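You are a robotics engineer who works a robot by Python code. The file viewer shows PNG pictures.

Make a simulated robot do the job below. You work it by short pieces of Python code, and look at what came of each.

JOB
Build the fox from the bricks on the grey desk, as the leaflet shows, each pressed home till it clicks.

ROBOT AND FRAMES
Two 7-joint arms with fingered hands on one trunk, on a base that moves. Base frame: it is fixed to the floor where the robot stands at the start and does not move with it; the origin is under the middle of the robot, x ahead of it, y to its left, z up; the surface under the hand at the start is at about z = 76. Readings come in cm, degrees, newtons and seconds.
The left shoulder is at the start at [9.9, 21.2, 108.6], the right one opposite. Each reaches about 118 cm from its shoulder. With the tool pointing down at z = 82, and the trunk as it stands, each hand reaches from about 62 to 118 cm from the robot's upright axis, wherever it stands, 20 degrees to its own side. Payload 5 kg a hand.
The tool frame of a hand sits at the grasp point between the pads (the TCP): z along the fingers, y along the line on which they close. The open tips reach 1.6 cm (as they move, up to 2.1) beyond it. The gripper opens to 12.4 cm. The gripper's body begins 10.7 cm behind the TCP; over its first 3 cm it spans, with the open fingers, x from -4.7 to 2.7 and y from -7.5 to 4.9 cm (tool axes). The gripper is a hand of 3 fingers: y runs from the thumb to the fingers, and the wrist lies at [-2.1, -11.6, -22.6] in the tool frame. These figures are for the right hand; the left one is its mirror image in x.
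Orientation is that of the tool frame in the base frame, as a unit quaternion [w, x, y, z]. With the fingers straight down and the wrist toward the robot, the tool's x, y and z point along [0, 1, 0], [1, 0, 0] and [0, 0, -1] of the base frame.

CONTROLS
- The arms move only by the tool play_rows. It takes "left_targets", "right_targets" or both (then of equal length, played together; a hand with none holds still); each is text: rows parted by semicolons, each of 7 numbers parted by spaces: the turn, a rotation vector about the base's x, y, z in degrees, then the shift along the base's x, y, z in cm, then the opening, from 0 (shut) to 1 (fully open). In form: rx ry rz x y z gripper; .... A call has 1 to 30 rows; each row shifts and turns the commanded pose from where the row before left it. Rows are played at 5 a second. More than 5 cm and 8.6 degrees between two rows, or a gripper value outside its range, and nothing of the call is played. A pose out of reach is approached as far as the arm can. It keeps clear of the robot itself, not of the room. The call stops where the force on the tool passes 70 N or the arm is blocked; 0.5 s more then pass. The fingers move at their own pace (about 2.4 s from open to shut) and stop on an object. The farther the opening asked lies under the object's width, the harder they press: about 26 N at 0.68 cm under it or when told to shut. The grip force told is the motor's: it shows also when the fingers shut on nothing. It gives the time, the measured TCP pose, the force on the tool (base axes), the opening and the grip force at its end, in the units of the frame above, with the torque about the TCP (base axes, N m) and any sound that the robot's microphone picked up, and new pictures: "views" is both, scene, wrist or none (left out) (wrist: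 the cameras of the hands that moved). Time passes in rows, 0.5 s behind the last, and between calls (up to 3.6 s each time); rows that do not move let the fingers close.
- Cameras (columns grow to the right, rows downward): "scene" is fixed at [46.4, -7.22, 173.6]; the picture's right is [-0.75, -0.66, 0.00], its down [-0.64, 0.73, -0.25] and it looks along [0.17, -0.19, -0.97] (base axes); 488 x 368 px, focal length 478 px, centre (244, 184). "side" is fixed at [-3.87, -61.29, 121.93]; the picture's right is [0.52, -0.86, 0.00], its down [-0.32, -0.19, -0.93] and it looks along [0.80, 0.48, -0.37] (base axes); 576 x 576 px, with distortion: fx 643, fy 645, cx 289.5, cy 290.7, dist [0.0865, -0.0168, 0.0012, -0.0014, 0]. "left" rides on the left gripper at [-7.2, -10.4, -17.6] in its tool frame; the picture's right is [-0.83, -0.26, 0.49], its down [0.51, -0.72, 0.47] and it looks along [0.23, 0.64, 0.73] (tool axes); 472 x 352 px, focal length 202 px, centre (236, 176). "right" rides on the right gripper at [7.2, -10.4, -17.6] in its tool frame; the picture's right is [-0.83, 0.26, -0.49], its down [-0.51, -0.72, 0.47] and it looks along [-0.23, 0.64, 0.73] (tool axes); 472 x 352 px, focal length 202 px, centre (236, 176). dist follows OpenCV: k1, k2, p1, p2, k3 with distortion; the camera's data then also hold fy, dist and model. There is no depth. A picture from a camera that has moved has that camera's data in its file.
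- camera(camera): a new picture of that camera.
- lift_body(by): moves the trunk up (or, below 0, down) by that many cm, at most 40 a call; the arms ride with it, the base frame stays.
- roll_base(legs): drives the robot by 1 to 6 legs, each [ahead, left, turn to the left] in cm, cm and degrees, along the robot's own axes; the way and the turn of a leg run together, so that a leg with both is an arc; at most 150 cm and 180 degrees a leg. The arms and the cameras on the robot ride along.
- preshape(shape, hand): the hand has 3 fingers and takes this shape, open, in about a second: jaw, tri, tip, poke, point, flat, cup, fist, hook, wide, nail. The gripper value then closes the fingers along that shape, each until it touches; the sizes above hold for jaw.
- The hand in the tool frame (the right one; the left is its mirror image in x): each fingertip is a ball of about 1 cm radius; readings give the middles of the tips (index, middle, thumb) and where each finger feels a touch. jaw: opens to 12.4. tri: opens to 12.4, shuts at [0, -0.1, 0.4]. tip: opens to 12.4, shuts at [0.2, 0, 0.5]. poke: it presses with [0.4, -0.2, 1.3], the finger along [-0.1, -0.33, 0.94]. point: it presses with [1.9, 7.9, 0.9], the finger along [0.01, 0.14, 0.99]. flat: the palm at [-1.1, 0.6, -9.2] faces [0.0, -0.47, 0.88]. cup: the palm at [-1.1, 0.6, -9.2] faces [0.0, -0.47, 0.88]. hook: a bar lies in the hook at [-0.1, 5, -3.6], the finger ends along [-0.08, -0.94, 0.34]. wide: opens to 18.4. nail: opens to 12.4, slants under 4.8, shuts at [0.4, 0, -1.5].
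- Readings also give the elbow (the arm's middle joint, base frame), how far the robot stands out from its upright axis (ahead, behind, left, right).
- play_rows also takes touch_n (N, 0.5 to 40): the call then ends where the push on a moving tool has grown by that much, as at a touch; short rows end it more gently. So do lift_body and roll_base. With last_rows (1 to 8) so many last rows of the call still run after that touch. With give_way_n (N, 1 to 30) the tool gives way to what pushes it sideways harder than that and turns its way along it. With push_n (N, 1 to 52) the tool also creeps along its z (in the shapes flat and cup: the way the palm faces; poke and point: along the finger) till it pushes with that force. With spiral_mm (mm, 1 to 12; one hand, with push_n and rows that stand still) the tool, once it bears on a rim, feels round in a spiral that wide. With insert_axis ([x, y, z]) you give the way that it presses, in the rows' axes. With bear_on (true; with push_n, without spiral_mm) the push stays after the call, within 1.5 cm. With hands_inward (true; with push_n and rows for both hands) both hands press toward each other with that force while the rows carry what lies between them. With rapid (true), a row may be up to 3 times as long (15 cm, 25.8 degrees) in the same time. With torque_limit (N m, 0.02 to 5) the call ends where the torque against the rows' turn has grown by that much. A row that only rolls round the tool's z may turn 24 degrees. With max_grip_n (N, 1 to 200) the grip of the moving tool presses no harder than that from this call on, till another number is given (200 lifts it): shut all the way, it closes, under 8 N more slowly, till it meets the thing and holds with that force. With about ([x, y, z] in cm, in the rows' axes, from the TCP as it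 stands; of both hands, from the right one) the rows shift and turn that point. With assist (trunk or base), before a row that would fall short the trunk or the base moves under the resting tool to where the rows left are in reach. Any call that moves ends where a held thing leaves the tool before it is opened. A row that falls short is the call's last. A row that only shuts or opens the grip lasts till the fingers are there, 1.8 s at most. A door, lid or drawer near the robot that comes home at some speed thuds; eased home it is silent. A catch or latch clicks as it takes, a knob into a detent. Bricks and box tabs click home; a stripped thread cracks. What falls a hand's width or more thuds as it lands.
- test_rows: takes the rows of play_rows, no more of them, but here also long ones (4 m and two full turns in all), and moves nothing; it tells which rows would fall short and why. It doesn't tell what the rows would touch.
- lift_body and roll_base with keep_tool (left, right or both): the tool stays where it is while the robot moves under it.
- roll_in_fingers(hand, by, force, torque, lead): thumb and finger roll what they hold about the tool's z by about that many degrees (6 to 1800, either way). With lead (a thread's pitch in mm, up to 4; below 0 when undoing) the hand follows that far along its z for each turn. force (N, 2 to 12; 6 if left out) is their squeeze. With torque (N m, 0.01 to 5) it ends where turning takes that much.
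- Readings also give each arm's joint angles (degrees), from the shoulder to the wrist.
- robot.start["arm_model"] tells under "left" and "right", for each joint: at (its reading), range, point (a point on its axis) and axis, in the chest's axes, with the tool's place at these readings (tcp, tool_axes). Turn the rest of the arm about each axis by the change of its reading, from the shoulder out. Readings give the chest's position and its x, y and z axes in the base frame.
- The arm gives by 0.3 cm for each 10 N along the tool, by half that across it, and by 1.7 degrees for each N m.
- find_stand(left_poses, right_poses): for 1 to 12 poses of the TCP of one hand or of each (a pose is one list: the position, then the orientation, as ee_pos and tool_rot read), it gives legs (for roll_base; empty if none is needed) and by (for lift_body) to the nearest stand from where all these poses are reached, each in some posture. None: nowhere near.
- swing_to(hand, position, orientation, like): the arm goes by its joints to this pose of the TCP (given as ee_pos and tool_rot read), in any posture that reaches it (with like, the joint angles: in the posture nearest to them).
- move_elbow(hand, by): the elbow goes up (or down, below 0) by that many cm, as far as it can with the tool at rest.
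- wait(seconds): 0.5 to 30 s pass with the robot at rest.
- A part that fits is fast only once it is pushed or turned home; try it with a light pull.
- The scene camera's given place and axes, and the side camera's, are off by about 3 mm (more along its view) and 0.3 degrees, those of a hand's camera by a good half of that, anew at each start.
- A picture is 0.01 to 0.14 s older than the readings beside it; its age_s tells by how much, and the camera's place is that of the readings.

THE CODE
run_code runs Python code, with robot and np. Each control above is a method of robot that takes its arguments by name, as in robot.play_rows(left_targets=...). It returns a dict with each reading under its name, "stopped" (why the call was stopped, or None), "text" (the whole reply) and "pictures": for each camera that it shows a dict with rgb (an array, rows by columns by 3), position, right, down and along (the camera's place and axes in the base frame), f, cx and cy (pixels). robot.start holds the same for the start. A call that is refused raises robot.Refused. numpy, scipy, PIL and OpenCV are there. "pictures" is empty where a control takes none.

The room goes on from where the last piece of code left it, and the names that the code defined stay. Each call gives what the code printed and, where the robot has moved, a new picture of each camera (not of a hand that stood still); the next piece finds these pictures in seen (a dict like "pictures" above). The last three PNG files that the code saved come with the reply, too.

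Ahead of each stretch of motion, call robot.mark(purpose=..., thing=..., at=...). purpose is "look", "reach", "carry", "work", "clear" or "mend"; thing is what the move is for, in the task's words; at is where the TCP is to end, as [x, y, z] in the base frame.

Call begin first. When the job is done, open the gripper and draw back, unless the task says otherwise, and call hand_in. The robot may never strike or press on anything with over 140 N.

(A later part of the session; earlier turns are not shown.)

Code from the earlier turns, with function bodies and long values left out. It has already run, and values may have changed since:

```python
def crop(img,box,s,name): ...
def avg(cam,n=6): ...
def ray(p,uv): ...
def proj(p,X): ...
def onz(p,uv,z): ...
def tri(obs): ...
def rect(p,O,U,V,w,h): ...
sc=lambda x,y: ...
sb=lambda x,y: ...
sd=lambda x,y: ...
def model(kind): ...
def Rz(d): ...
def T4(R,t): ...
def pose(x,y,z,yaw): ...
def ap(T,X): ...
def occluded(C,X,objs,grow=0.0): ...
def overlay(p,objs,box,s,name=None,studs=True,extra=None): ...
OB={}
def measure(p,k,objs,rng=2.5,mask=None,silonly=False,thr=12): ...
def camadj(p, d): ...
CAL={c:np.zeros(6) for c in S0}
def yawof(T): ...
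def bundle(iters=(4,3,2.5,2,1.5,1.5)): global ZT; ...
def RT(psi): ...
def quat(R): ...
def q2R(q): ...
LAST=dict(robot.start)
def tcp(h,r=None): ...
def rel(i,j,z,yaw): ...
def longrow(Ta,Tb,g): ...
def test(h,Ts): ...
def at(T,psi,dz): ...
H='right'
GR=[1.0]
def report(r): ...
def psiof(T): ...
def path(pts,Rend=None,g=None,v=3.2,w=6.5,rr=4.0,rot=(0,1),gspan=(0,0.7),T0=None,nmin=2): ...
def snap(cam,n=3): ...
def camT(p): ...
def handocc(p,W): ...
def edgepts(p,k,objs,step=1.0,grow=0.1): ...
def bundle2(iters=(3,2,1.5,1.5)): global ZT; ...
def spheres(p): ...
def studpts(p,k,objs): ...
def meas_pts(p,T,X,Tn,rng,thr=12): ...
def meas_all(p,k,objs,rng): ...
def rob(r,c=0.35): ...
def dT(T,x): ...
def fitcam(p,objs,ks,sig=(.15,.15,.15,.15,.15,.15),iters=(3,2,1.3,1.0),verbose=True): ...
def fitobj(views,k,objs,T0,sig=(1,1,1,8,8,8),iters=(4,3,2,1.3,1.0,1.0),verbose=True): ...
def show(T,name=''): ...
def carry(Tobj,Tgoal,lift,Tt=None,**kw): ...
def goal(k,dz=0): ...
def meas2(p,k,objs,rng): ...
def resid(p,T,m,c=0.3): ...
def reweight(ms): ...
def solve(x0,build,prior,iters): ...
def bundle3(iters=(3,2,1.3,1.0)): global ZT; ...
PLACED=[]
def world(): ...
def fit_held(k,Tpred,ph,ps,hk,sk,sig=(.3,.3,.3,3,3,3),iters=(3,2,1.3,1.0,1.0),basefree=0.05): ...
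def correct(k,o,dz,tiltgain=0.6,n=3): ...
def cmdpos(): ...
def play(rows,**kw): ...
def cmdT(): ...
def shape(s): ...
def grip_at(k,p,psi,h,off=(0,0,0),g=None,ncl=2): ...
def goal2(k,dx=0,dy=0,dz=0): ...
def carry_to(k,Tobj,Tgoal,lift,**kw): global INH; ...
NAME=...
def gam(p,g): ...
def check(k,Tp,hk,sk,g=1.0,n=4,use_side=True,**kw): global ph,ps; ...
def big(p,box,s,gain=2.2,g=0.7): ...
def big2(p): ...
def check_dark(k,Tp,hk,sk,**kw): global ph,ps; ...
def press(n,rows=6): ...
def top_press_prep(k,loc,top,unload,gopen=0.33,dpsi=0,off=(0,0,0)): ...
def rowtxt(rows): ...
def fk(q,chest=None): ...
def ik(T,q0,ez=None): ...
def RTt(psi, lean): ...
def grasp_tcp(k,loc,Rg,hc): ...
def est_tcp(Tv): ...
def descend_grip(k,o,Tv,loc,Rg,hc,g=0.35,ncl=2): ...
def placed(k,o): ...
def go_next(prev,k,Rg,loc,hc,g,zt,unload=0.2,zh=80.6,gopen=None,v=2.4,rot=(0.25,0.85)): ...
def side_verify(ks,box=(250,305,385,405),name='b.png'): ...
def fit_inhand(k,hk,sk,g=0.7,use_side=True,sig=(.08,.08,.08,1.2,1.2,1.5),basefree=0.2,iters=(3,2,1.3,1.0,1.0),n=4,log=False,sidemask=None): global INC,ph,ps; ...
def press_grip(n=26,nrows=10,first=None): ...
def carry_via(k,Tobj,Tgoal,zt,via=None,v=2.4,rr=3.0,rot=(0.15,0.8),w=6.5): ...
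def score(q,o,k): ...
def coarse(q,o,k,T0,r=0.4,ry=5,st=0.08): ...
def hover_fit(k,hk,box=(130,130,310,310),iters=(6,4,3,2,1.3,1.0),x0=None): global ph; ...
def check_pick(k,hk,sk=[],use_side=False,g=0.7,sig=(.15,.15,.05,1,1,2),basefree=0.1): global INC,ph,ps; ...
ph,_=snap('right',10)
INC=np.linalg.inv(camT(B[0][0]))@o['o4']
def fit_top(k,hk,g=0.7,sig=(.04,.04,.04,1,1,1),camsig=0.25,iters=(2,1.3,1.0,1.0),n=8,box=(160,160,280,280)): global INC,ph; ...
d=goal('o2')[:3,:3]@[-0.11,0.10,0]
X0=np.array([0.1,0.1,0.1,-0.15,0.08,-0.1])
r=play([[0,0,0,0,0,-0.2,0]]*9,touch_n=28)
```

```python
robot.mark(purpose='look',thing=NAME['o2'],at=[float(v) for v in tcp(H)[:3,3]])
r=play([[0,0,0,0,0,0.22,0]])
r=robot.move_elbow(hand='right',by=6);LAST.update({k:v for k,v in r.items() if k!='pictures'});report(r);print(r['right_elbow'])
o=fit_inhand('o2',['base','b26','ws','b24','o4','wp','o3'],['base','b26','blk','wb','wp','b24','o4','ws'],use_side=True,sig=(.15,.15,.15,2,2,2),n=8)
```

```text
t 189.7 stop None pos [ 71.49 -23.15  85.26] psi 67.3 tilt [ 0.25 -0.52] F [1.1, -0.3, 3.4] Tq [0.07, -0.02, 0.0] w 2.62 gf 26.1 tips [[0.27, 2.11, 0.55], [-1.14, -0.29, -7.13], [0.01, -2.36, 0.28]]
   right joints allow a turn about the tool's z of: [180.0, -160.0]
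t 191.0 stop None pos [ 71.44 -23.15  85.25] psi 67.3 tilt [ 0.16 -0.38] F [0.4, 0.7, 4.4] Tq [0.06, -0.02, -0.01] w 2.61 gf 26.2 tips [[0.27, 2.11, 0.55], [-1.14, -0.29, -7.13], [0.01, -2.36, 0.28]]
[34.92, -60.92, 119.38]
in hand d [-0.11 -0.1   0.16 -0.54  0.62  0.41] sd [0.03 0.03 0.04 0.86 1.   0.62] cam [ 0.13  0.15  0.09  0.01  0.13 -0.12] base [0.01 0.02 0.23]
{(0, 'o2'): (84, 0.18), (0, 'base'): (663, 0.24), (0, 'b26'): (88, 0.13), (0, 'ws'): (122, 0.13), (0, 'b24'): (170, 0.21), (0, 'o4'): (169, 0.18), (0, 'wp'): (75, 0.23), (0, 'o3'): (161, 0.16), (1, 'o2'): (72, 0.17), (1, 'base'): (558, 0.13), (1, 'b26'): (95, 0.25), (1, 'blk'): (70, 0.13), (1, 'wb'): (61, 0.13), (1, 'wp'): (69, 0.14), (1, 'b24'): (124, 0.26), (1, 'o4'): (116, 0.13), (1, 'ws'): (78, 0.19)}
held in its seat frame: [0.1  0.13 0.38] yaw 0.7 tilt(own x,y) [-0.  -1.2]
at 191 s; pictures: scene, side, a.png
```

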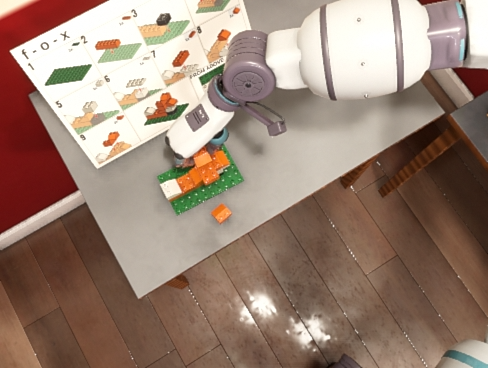

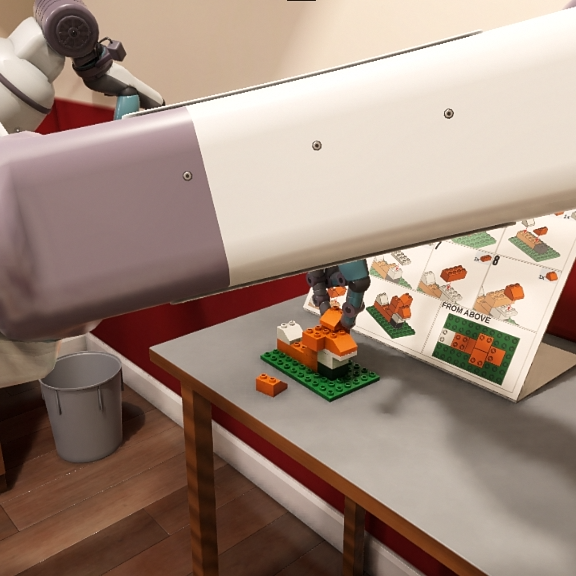

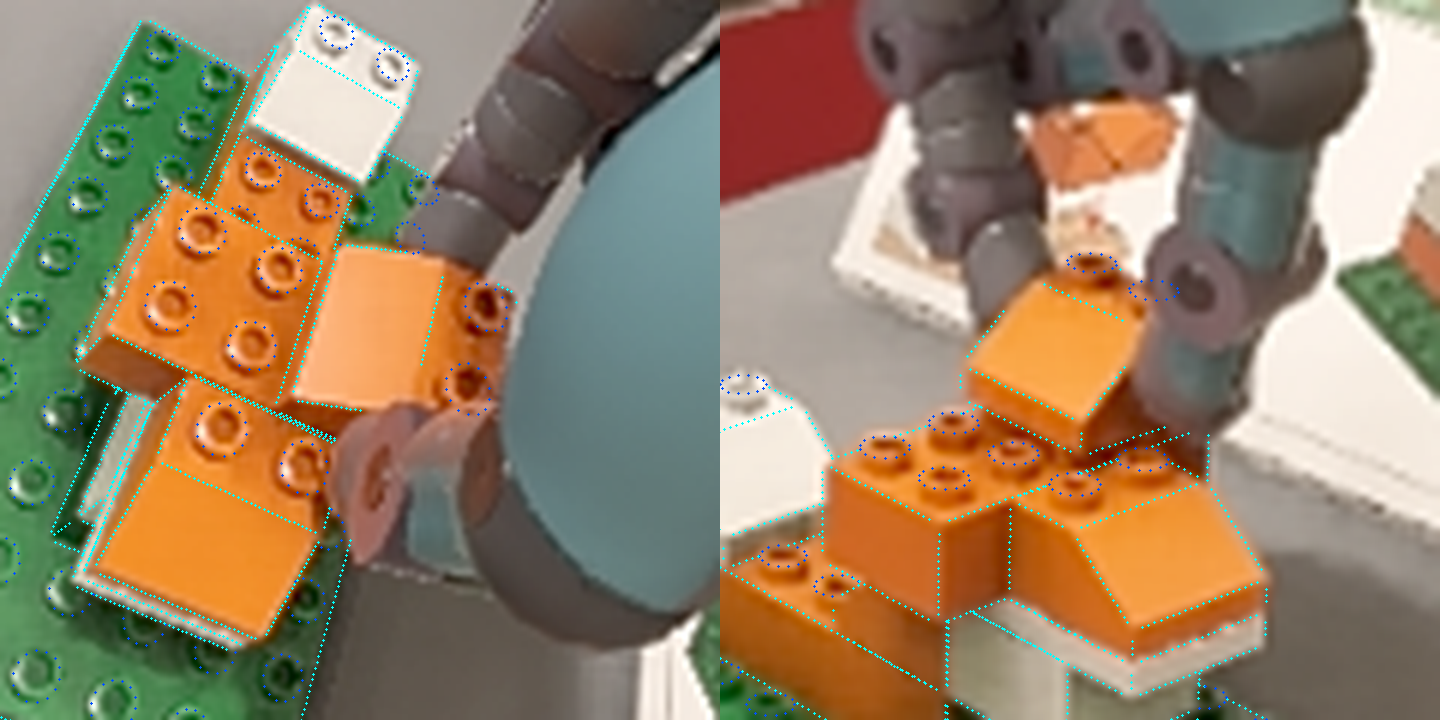

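```python
print('cmd',cmdpos().round(2),'tcp',tcp(H)[:3,3].round(2),LAST['right_force'] if 'right_force' in LAST else [k for k in LAST.keys()])
print(np.round(goal('o2'),2));print(np.round(o['o2'],2));print(GR,PLACED)
print(np.round(goal('o3'),2));print(np.round(OB['o3'],2))
```

```text
cmd [ 71.52 -23.25  85.07] tcp [ 71.44 -23.15  85.25] ['stopped', 'text', 't', 'left_ee_pos', 'left_tool_rot', 'left_contact_force', 'left_ft_torque', 'left_width', 'left_grasp_force', 'left_shape', 'left_fingertips', 'left_joint angles', 'left_elbow', 'right_ee_pos', 'right_tool_rot', 'right_contact_force', 'right_ft_torque', 'right_width', 'right_grasp_force', 'right_shape', 'right_fingertips', 'right_joint angles', 'right_elbow', 'trunk travel left (down, up)', 'robot x, y, heading', 'stands out', 'chest position', 'chest axes', 'pictures', 'arm_model', "right joints allow a turn about the tool's z of", 'taken', 'right_touch', 'left_mean force', 'right_mean force', 'stopped in row 9 (right hand)', 'the right tool went since the first touch', 'heard', "left joints allow a turn about the tool's z of", 'stopped in row 10 (right hand)', 'stopped in row 11 (right hand)', 'stopped in row 7 (right hand)', 'stopped in row 12 (right hand)']
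[[ -0.94  -0.35   0.    71.14]
 [  0.35  -0.94   0.   -22.89]
 [  0.     0.     1.    83.03]
 [  0.     0.     0.     1.  ]]
[[-9.400e-01 -3.300e-01  2.000e-02  7.100e+01]
 [ 3.300e-01 -9.400e-01 -1.000e-02 -2.298e+01]
 [ 2.000e-02 -0.000e+00  1.000e+00  8.341e+01]
 [ 0.000e+00  0.000e+00  0.000e+00  1.000e+00]]
[0] ['b26', 'blk', 'o1', 'ws', 'wb', 'wp', 'b24', 'o4']
[[  0.94   0.35   0.    68.14]
 [ -0.35   0.94   0.   -21.78]
 [  0.     0.     1.    83.03]
 [  0.     0.     0.     1.  ]]
[[  0.99   0.12   0.    61.85]
 [ -0.12   0.99  -0.   -18.09]
 [ -0.     0.     1.    75.99]
 [  0.     0.     0.     1.  ]]
at 191 s; pictures: scene, side
```

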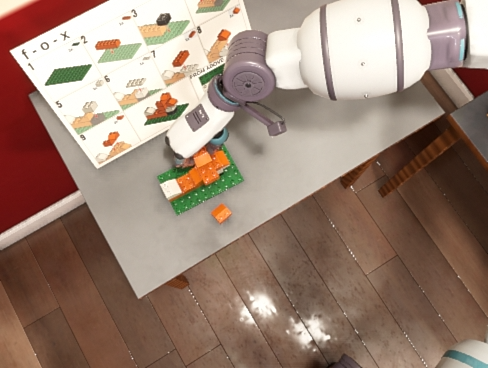

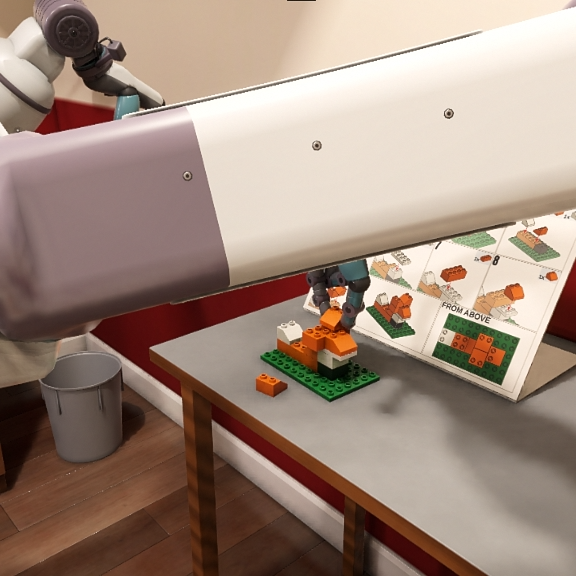

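```python
d=goal('o2')[:3,:3]@np.array([-0.10,-0.13,0]);print(d)
c=cmdpos()
robot.mark(purpose='mend',thing=NAME['o2'],at=[float(c[0]+d[0]),float(c[1]+d[1]),float(c[2]+0.27)])
r=play([[0,0,0,0,0,0.27,0],[0,0,-0.7,d[0],d[1],0,0]])
print(r['right_ee_pos'],r['right_contact_force'],r.get('heard'))
o=fit_inhand('o2',['base','b26','ws','b24','o4','wp','o3'],['base','b26','blk','wb','wp','b24','o4','ws'],use_side=True,sig=(.15,.15,.15,2,2,2),n=8)
```

```text
[0.13880132 0.08737387 0.        ]
t 191.7 stop None pos [ 71.69 -23.31  85.33] psi 66.8 tilt [ 0.18 -0.27] F [-0.1, 0.2, -0.2] Tq [-0.05, -0.03, 0.01] w 2.61 gf 26.2 tips [[0.27, 2.11, 0.55], [-1.14, -0.29, -7.13], [-0.11, -2.26, 0.28]]
   right joints allow a turn about the tool's z of: [20.0, -160.0]
[71.69, -23.31, 85.33] [-0.1, 0.2, -0.2] None
in hand d [ 0.08  0.01 -0.03 -0.68 -2.52 -0.34] sd [0.03 0.03 0.04 0.86 1.   0.63] cam [ 0.12  0.12  0.18  0.11  0.02 -0.07] base [ 0.   -0.   -0.04]
{(0, 'o2'): (98, 0.22), (0, 'base'): (676, 0.24), (0, 'b26'): (92, 0.16), (0, 'ws'): (125, 0.15), (0, 'b24'): (178, 0.24), (0, 'o4'): (182, 0.19), (0, 'wp'): (75, 0.25), (0, 'o3'): (161, 0.13), (1, 'o2'): (72, 0.22), (1, 'base'): (557, 0.13), (1, 'b26'): (97, 0.21), (1, 'blk'): (68, 0.13), (1, 'wb'): (59, 0.12), (1, 'wp'): (67, 0.14), (1, 'b24'): (132, 0.23), (1, 'o4'): (117, 0.16), (1, 'ws'): (78, 0.23)}
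held in its seat frame: [-0.2   0.04  0.45] yaw -0.2 tilt(own x,y) [-0.3  1.3]
at 192 s; pictures: scene, side, a.png
```

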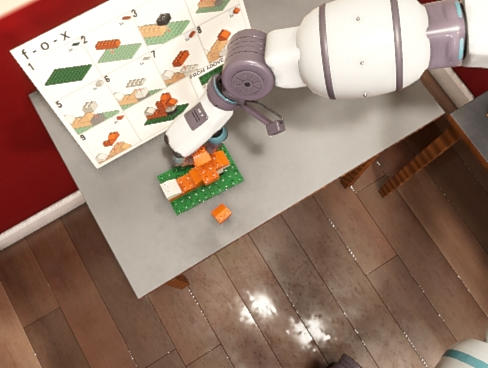

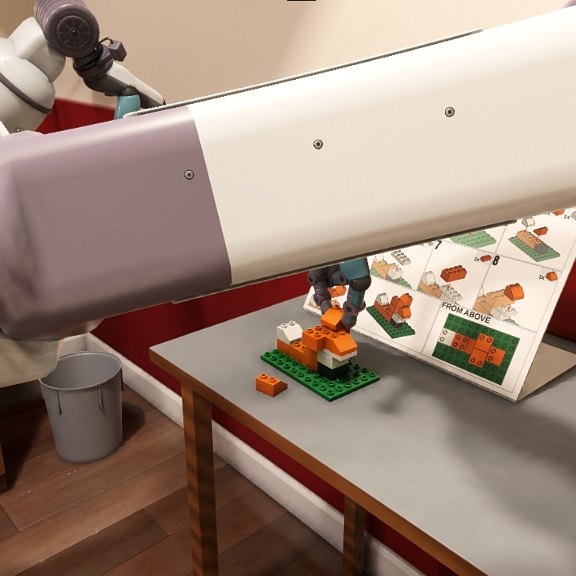

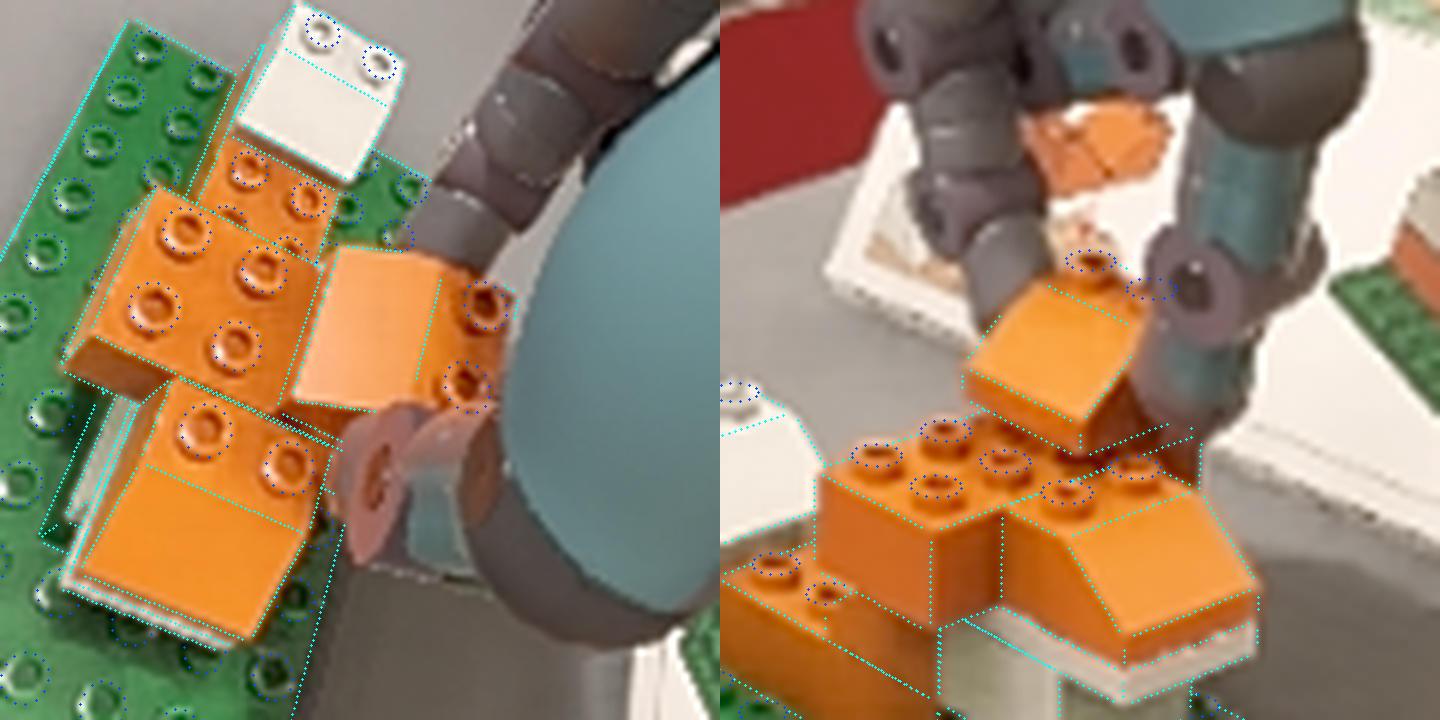

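```python
res=[]
for i in range(2):
    o=fit_inhand('o2',['base','b26','ws','b24','o4','wp','o3'],['base','b26','blk','wb','wp','b24','o4','ws'],use_side=True,sig=(.15,.15,.15,2,2,2),n=8)
print('cmd',cmdpos().round(2),'tcp',tcp(H)[:3,3].round(2))
```

```text
in hand d [-0.02  0.03 -0.02  0.35  0.91  0.74] sd [0.03 0.03 0.04 0.8  0.99 0.59] cam [ 0.12  0.12  0.18  0.12  0.03 -0.07] base [ 0. -0. -0.]
{(0, 'o2'): (95, 0.15), (0, 'base'): (673, 0.24), (0, 'b26'): (92, 0.17), (0, 'ws'): (122, 0.13), (0, 'b24'): (178, 0.23), (0, 'o4'): (185, 0.18), (0, 'wp'): (77, 0.24), (0, 'o3'): (162, 0.14), (1, 'o2'): (75, 0.22), (1, 'base'): (557, 0.13), (1, 'b26'): (97, 0.21), (1, 'blk'): (67, 0.13), (1, 'wb'): (59, 0.12), (1, 'wp'): (67, 0.14), (1, 'b24'): (131, 0.21), (1, 'o4'): (117, 0.17), (1, 'ws'): (77, 0.24)}
held in its seat frame: [-0.17  0.02  0.43] yaw 0.6 tilt(own x,y) [-0.3  0.3]
in hand d [-0.01  0.01 -0.01  0.25  0.49  0.12] sd [0.03 0.03 0.04 0.79 0.98 0.59] cam [ 0.11  0.12  0.17  0.12  0.04 -0.07] base [ 0.  0. -0.]
{(0, 'o2'): (95, 0.15), (0, 'base'): (679, 0.24), (0, 'b26'): (92, 0.19), (0, 'ws'): (124, 0.15), (0, 'b24'): (176, 0.22), (0, 'o4'): (182, 0.16), (0, 'wp'): (77, 0.24), (0, 'o3'): (161, 0.14), (1, 'o2'): (75, 0.22), (1, 'base'): (557, 0.13), (1, 'b26'): (96, 0.21), (1, 'blk'): (68, 0.13), (1, 'wb'): (59, 0.11), (1, 'wp'): (67, 0.14), (1, 'b24'): (130, 0.21), (1, 'o4'): (118, 0.17), (1, 'ws'): (77, 0.24)}
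held in its seat frame: [-0.16  0.02  0.42] yaw 0.7 tilt(own x,y) [-0.4 -0.2]
cmd [ 71.63 -23.2   85.3 ] tcp [ 71.69 -23.31  85.33]
at 192 s; pictures: scene, side, a.png
```

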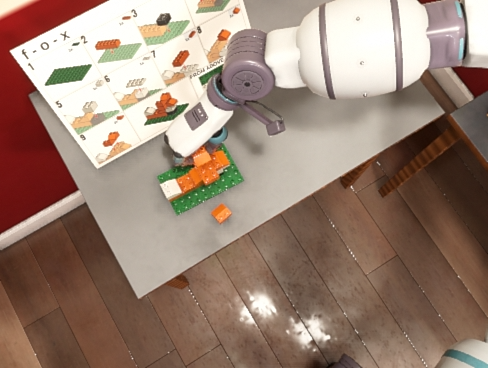

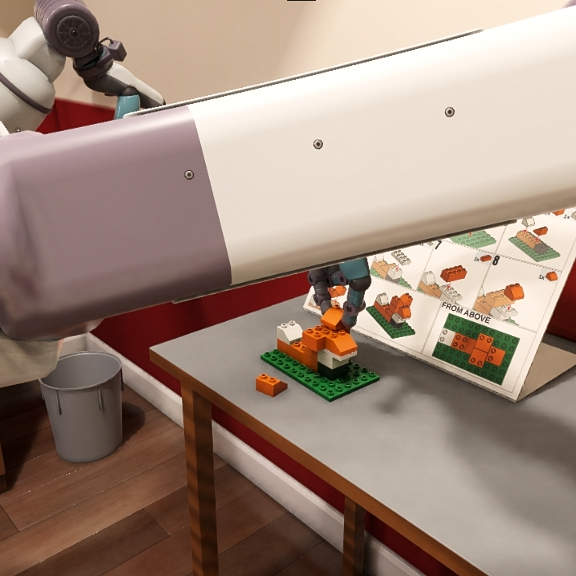

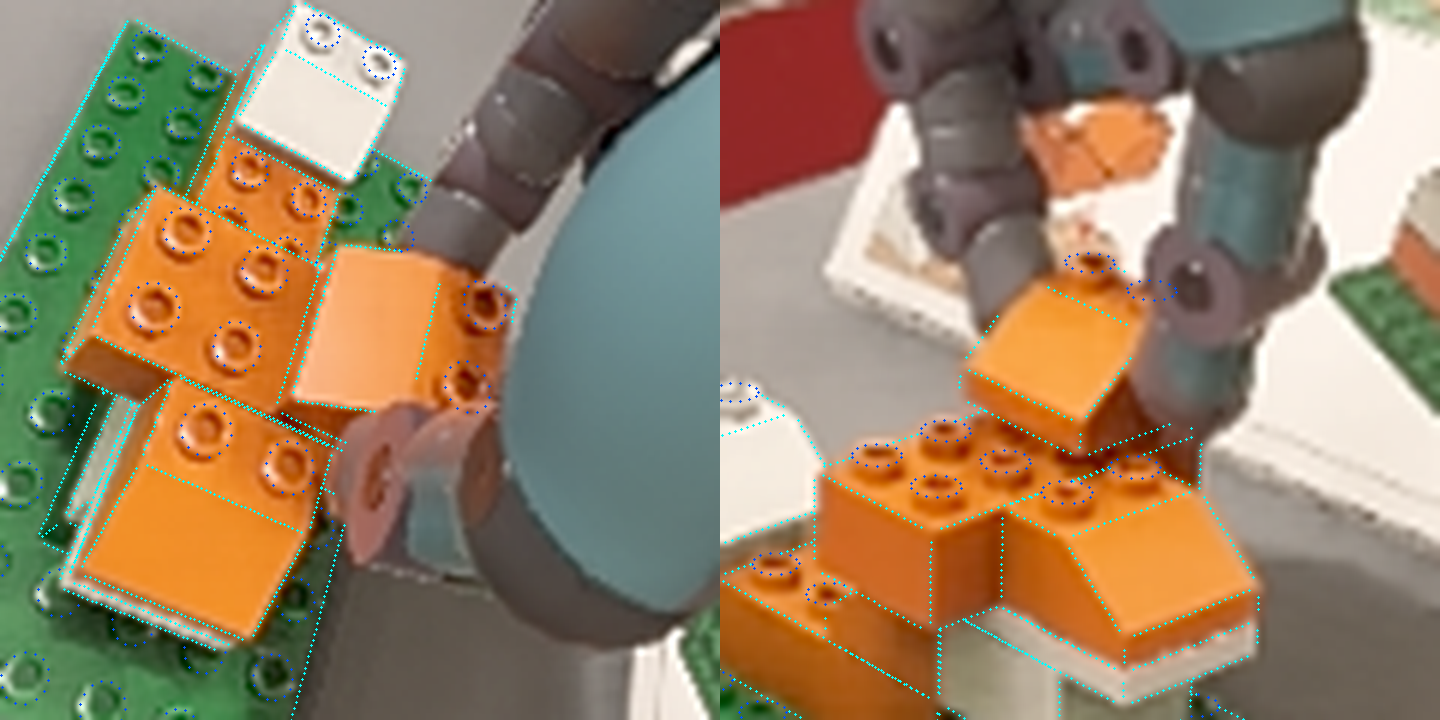

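```python
d=goal('o2')[:3,:3]@np.array([0.15,0.0,0]);print(d)
c=cmdpos()
robot.mark(purpose='mend',thing=NAME['o2'],at=[float(c[0]+d[0]),float(c[1]+d[1]),float(c[2])])
r=play([[0,0,-0.3,d[0],d[1],0,0]])
for i in range(2):
    o=fit_inhand('o2',['base','b26','ws','b24','o4','wp','o3'],['base','b26','blk','wb','wp','b24','o4','ws'],use_side=True,sig=(.15,.15,.15,2,2,2),n=8)
print('cmd',cmdpos().round(2),'tcp',tcp(H)[:3,3].round(2))
```

```text
[-0.14070059  0.05199369  0.        ]
t 192.2 stop None pos [ 71.39 -23.23  85.33] psi 66.3 tilt [ 0.18 -0.27] F [0.3, 0.4, -0.2] Tq [-0.01, -0.01, -0.01] w 2.61 gf 26.0 tips [[0.27, 2.11, 0.55], [-1.14, -0.29, -7.13], [-0.11, -2.26, 0.28]]
   right joints allow a turn about the tool's z of: [20.0, -160.0]
in hand d [ 0.15 -0.05  0.11  0.39  1.   -0.5 ] sd [0.03 0.04 0.05 0.99 1.1  0.71] cam [ 0.07  0.13  0.11  0.   -0.12 -0.17] base [-0.01 -0.    0.07]
{(0, 'o2'): (80, 0.24), (0, 'base'): (415, 0.23), (0, 'b26'): (82, 0.42), (0, 'ws'): (97, 0.28), (0, 'b24'): (136, 0.3), (0, 'o4'): (134, 0.43), (0, 'wp'): (70, 0.61), (0, 'o3'): (92, 0.33), (1, 'o2'): (52, 0.14), (1, 'base'): (561, 0.13), (1, 'b26'): (96, 0.24), (1, 'blk'): (70, 0.12), (1, 'wb'): (61, 0.12), (1, 'wp'): (67, 0.15), (1, 'b24'): (129, 0.21), (1, 'o4'): (115, 0.14), (1, 'ws'): (78, 0.19)}
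held in its seat frame: [ 0.07 -0.02  0.58] yaw -0.2 tilt(own x,y) [-0.2 -1.3]
in hand d [-0.03 -0.02  0.01  0.4   1.44 -0.24] sd [0.03 0.03 0.04 0.96 0.92 0.68] cam [-0.02  0.08  0.1  -0.06 -0.04 -0.16] base [ 0.   -0.    0.07]
{(0, 'o2'): (95, 0.24), (0, 'base'): (419, 0.26), (0, 'b26'): (66, 0.25), (0, 'ws'): (100, 0.26), (0, 'b24'): (129, 0.33), (0, 'o4'): (137, 0.44), (0, 'wp'): (62, 0.36), (0, 'o3'): (84, 0.35), (1, 'o2'): (52, 0.12), (1, 'base'): (556, 0.13), (1, 'b26'): (97, 0.24), (1, 'blk'): (71, 0.13), (1, 'wb'): (60, 0.12), (1, 'wp'): (67, 0.15), (1, 'b24'): (128, 0.22), (1, 'o4'): (117, 0.17), (1, 'ws'): (78, 0.13)}
held in its seat frame: [0.17 0.01 0.59] yaw -0.6 tilt(own x,y) [-0.1 -2.7]
cmd [ 71.47 -23.16  85.3 ] tcp [ 71.39 -23.23  85.33]
at 192 s; pictures: scene, side, a.png
```

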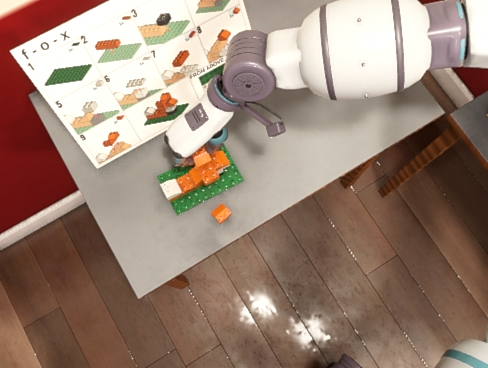

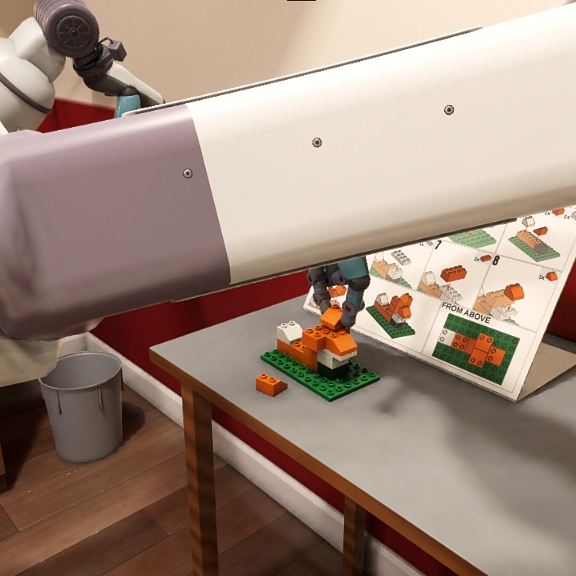

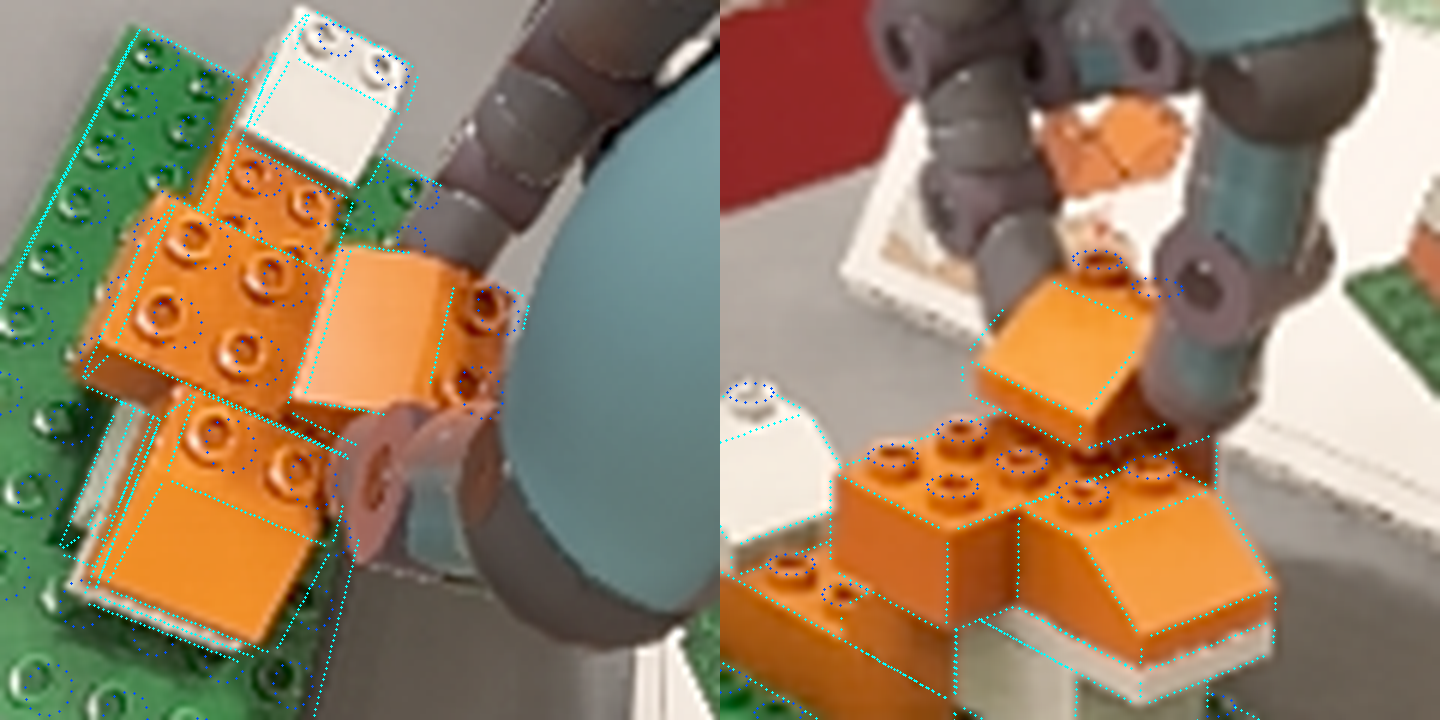

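```python
HK=['base','b26','ws','b24','o4','wp','o3'];SK=['base','b26','blk','wb','wp','b24','o4','ws']
for i in range(3):
    o=fit_inhand('o2',HK,SK,use_side=True,sig=(.2,.2,.2,2,2,2),n=8,iters=(6,5,4,3,2,1.3,1.0,1.0))
```

```text
in hand d [ 0.11  0.04 -0.22 -1.07 -1.32 -0.67] sd [0.04 0.04 0.05 0.95 1.08 0.69] cam [ 0.2   0.25  0.15 -0.01  0.1  -0.14] base [ 0.    0.01 -0.12]
{(0, 'o2'): (68, 0.22), (0, 'base'): (663, 0.24), (0, 'b26'): (89, 0.19), (0, 'ws'): (122, 0.14), (0, 'b24'): (171, 0.22), (0, 'o4'): (185, 0.21), (0, 'wp'): (73, 0.24), (0, 'o3'): (163, 0.14), (1, 'o2'): (62, 0.17), (1, 'base'): (556, 0.13), (1, 'b26'): (96, 0.21), (1, 'blk'): (69, 0.13), (1, 'wb'): (59, 0.12), (1, 'wp'): (67, 0.15), (1, 'b24'): (128, 0.21), (1, 'o4'): (115, 0.15), (1, 'ws'): (76, 0.24)}
held in its seat frame: [-0.24 -0.04  0.39] yaw -1.2 tilt(own x,y) [ 0.3 -1. ]
in hand d [ 0.01 -0.   -0.01 -0.19 -0.27 -0.11] sd [0.04 0.04 0.05 0.94 1.08 0.68] cam [ 0.2   0.25  0.15 -0.02  0.1  -0.14] base [ 0. -0. -0.]
{(0, 'o2'): (68, 0.25), (0, 'base'): (662, 0.25), (0, 'b26'): (88, 0.19), (0, 'ws'): (122, 0.15), (0, 'b24'): (172, 0.24), (0, 'o4'): (185, 0.22), (0, 'wp'): (74, 0.23), (0, 'o3'): (163, 0.16), (1, 'o2'): (62, 0.16), (1, 'base'): (556, 0.13), (1, 'b26'): (96, 0.2), (1, 'blk'): (70, 0.13), (1, 'wb'): (59, 0.12), (1, 'wp'): (67, 0.22), (1, 'b24'): (129, 0.21), (1, 'o4'): (114, 0.13), (1, 'ws'): (77, 0.22)}
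held in its seat frame: [-0.25 -0.05  0.38] yaw -1.3 tilt(own x,y) [ 0.4 -0.7]
in hand d [ 0.    0.    0.01 -0.04 -0.29  0.02] sd [0.04 0.04 0.05 0.94 1.09 0.68] cam [ 0.2   0.25  0.14 -0.01  0.11 -0.14] base [-0.  0. -0.]
{(0, 'o2'): (68, 0.25), (0, 'base'): (663, 0.24), (0, 'b26'): (90, 0.2), (0, 'ws'): (122, 0.14), (0, 'b24'): (170, 0.21), (0, 'o4'): (186, 0.19), (0, 'wp'): (72, 0.24), (0, 'o3'): (163, 0.14), (1, 'o2'): (62, 0.15), (1, 'base'): (556, 0.13), (1, 'b26'): (97, 0.24), (1, 'blk'): (70, 0.13), (1, 'wb'): (59, 0.12), (1, 'wp'): (67, 0.15), (1, 'b24'): (129, 0.21), (1, 'o4'): (114, 0.13), (1, 'ws'): (77, 0.22)}
held in its seat frame: [-0.25 -0.04  0.39] yaw -1.3 tilt(own x,y) [ 0.4 -0.4]
at 192 s; pictures: a.png
```

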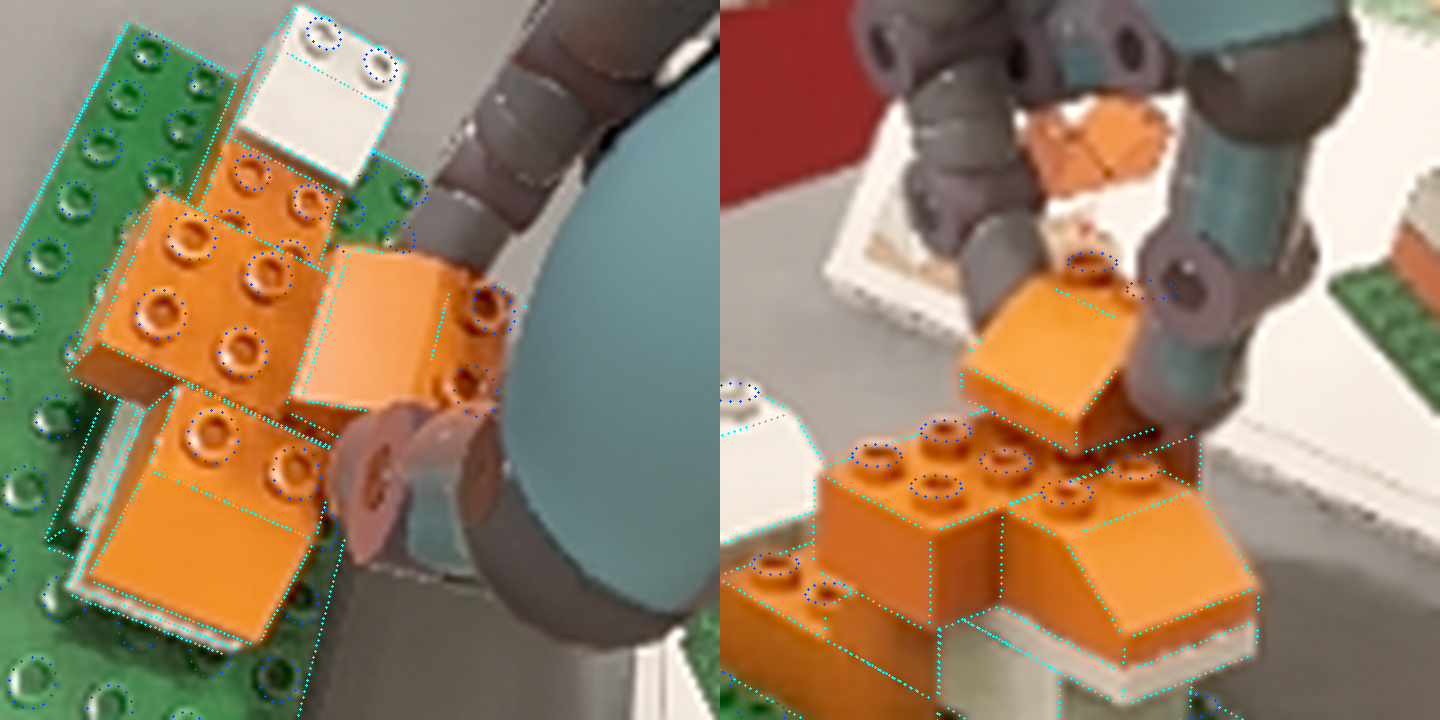

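```python
q=camadj(ph,CAL['right']+np.array([0.2,0.25,0.14,-0.01,0.11,-0.14]))
for x0 in (0.05,-0.08):
    INC=np.linalg.inv(camT(q))@goal2('o2',x0,0,0.43)
    for i in range(2):
        o=fit_inhand('o2',HK,SK,use_side=True,sig=(.1,.1,.1,1.5,1.5,1.5),n=8,iters=(4,3,2,1.3,1.0,1.0))
```

```text
in hand d [ 0.03 -0.05  0.09  0.51  0.35  0.19] sd [0.03 0.03 0.04 0.8  0.9  0.6 ] cam [ 0.21  0.27  0.13  0.03  0.1  -0.1 ] base [ 0. -0. -0.]
{(0, 'o2'): (90, 0.14), (0, 'base'): (666, 0.25), (0, 'b26'): (85, 0.17), (0, 'ws'): (122, 0.14), (0, 'b24'): (171, 0.22), (0, 'o4'): (183, 0.19), (0, 'wp'): (73, 0.23), (0, 'o3'): (162, 0.19), (1, 'o2'): (66, 0.21), (1, 'base'): (558, 0.14), (1, 'b26'): (96, 0.21), (1, 'blk'): (69, 0.13), (1, 'wb'): (60, 0.12), (1, 'wp'): (67, 0.15), (1, 'b24'): (127, 0.21), (1, 'o4'): (117, 0.15), (1, 'ws'): (78, 0.23)}
held in its seat frame: [0.   0.04 0.52] yaw 0.2 tilt(own x,y) [-0.4 -0.5]
in hand d [-0.   -0.01  0.01 -0.22 -0.07 -0.04] sd [0.03 0.03 0.04 0.8  0.9  0.6 ] cam [ 0.2   0.27  0.13  0.02  0.1  -0.1 ] base [-0.   -0.   -0.01]
{(0, 'o2'): (91, 0.18), (0, 'base'): (666, 0.25), (0, 'b26'): (88, 0.17), (0, 'ws'): (123, 0.14), (0, 'b24'): (170, 0.23), (0, 'o4'): (184, 0.19), (0, 'wp'): (73, 0.23), (0, 'o3'): (162, 0.15), (1, 'o2'): (67, 0.21), (1, 'base'): (557, 0.13), (1, 'b26'): (98, 0.19), (1, 'blk'): (70, 0.13), (1, 'wb'): (59, 0.01), (1, 'wp'): (67, 0.14), (1, 'b24'): (128, 0.23), (1, 'o4'): (116, 0.16), (1, 'ws'): (77, 0.23)}
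held in its seat frame: [0.   0.05 0.53] yaw 0.2 tilt(own x,y) [-0.2 -0.4]
in hand d [-0.08 -0.01  0.08  0.25  0.13  0.16] sd [0.03 0.03 0.04 0.8  0.91 0.6 ] cam [ 0.21  0.27  0.13  0.02  0.1  -0.11] base [0. 0. 0.]
{(0, 'o2'): (89, 0.15), (0, 'base'): (666, 0.24), (0, 'b26'): (85, 0.21), (0, 'ws'): (123, 0.14), (0, 'b24'): (172, 0.23), (0, 'o4'): (182, 0.2), (0, 'wp'): (73, 0.22), (0, 'o3'): (162, 0.14), (1, 'o2'): (66, 0.22), (1, 'base'): (556, 0.13), (1, 'b26'): (96, 0.2), (1, 'blk'): (70, 0.13), (1, 'wb'): (59, 0.12), (1, 'wp'): (67, 0.24), (1, 'b24'): (128, 0.23), (1, 'o4'): (115, 0.15), (1, 'ws'): (79, 0.23)}
held in its seat frame: [-0.01  0.04  0.52] yaw 0.2 tilt(own x,y) [-0.2 -0.2]
in hand d [-0.01 -0.    0.02  0.11  0.07 -0.05] sd [0.03 0.03 0.04 0.81 0.91 0.61] cam [ 0.21  0.27  0.14  0.02  0.1  -0.1 ] base [-0.    0.    0.01]
{(0, 'o2'): (89, 0.17), (0, 'base'): (663, 0.24), (0, 'b26'): (87, 0.16), (0, 'ws'): (122, 0.16), (0, 'b24'): (170, 0.22), (0, 'o4'): (183, 0.19), (0, 'wp'): (73, 0.23), (0, 'o3'): (162, 0.14), (1, 'o2'): (65, 0.16), (1, 'base'): (557, 0.13), (1, 'b26'): (96, 0.22), (1, 'blk'): (69, 0.13), (1, 'wb'): (59, 0.01), (1, 'wp'): (67, 0.14), (1, 'b24'): (128, 0.21), (1, 'o4'): (116, 0.15), (1, 'ws'): (78, 0.24)}
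held in its seat frame: [-0.    0.05  0.53] yaw 0.1 tilt(own x,y) [-0.3 -0.4]
at 192 s; pictures: a.png
```

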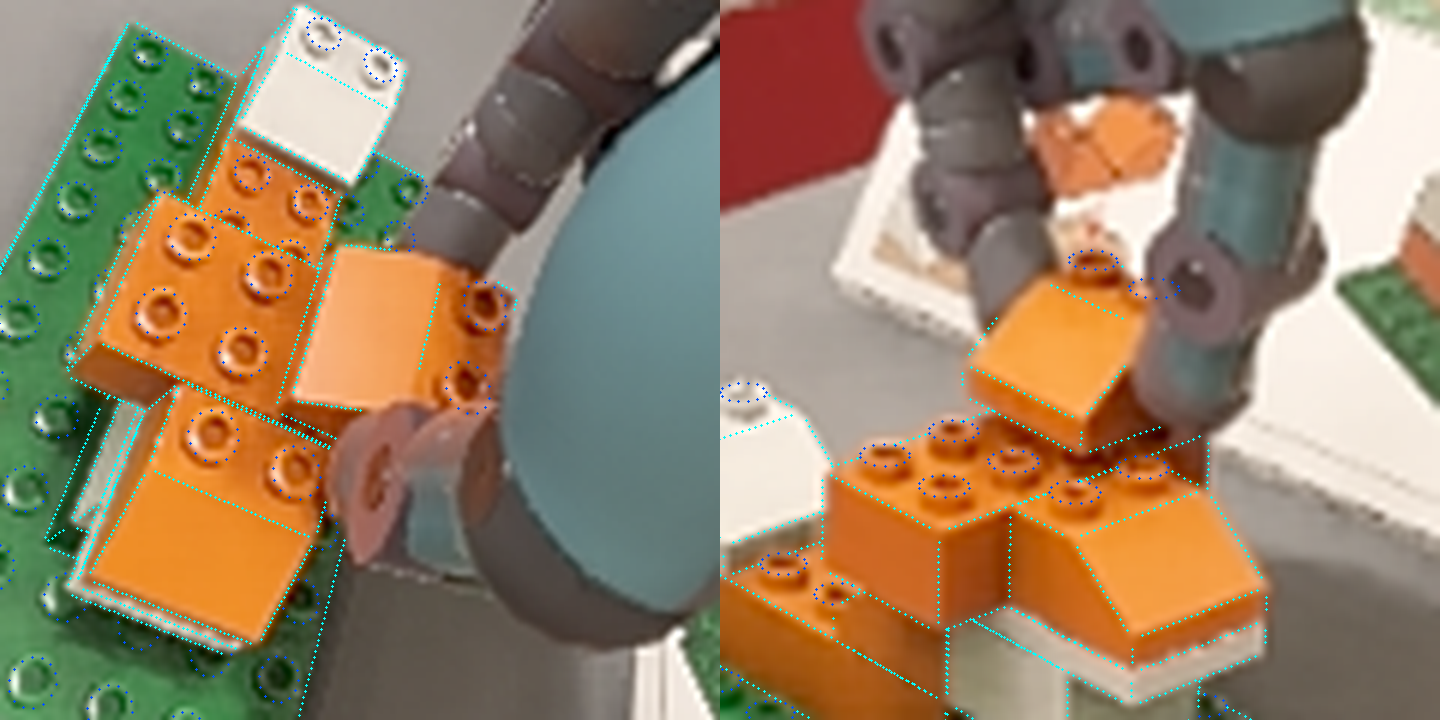

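```python
c=cmdpos();d=goal('o2')[:3,:3]@np.array([0,-0.03,0])
robot.mark(purpose='work',thing=NAME['o2'],at=[float(c[0]),float(c[1]),float(c[2]-0.52)])
r=play([[0,0,0,d[0],d[1],-0.2,0]]+[[0,0,0,0,0,-0.2,0]]*11,touch_n=28)
print(r['text'][:600]);print(r.get('heard'),r.get('right_touch'),cmdpos().round(2))
o=fit_inhand('o2',HK,SK,use_side=True,sig=(.1,.1,.1,1.5,1.5,1.5),n=8,iters=(5,4,3,2,1.3,1.0,1.0))
```

```text
t 195.2 stop stopped in row 12 (right hand): the force on the tool changed by as much as was asked; the commanded pose now lies on the row's line, as far along as the tool got pos [ 71.51 -22.99  84.7 ] psi 66.1 tilt [ 0.31 -0.77] F [1.5, -0.8, 6.7] Tq [0.08, -0.01, 0.0] w 2.61 gf 25.8 tips [[0.27, 2.11, 0.55], [-1.14, -0.29, -7.13], [-0.11, -2.26, 0.28]]
   right joints allow a turn about the tool's z of: [20.0, -160.0]
   heard: click
   stopped in row 12 (right hand): the force on the tool changed by as much as was asked; the commanded pose now lies on the row's line, as far along as the tool got
t: 195.2
left_ee_pos: [83.11, 22.75, 100.58]
left_tool_rot: [0.0, 0.707, 0.707, 0.0]
left_contact_force: [-0.2, -1.2, 0.0]
left_ft_torque: [0.01, -0.02, -0.02]
left_width: 12.4
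left_grasp_force: 0.1
left_shape: jaw
left_fingertips: [[-0.84, 7.1, 0.41], [1.64, 7.13, 0.53], [0.03, -7.21, 0.19]]
left_joint angles: [100.5, 36.2, -33.5, 102.1, 45.4, -104.1, 35.2]
left_elbow: [47.03, 47.49, 94.16]
right_ee_pos: [71.51, -22.99, 84.7]
right_tool_rot: [0.006, 0.207, 0.978, 0.004]
right_contact_force: [1.5, -0.8, 6.7]
right_ft_torque: [0.08, -0.01, 0.0]
right_width: 2.61
right_grasp_force: 25.8
right_sh
click [[0.24, 1.62, 0.48], None, [-0.1, -1.61, 0.27]] [ 71.49 -23.12  84.4 ]
in hand d [ 0.   -0.05  0.08 -0.29  0.31  0.52] sd [0.03 0.03 0.04 0.83 0.97 0.62] cam [ 0.14  0.22  0.03  0.03  0.21 -0.17] base [ 0.12 -0.01 -0.03]
{(0, 'o2'): (80, 0.13), (0, 'base'): (669, 0.26), (0, 'b26'): (91, 0.13), (0, 'ws'): (124, 0.17), (0, 'b24'): (167, 0.23), (0, 'o4'): (160, 0.17), (0, 'wp'): (78, 0.23), (0, 'o3'): (165, 0.17), (1, 'o2'): (50, 0.14), (1, 'base'): (563, 0.15), (1, 'b26'): (94, 0.26), (1, 'blk'): (66, 0.13), (1, 'wb'): (59, 0.12), (1, 'wp'): (66, 0.23), (1, 'b24'): (113, 0.24), (1, 'o4'): (115, 0.17), (1, 'ws'): (76, 0.14)}
held in its seat frame: [-0.01 -0.02 -0.02] yaw 0.6 tilt(own x,y) [-0.3 -0.2]
at 195 s; pictures: scene, right, side, a.png
```

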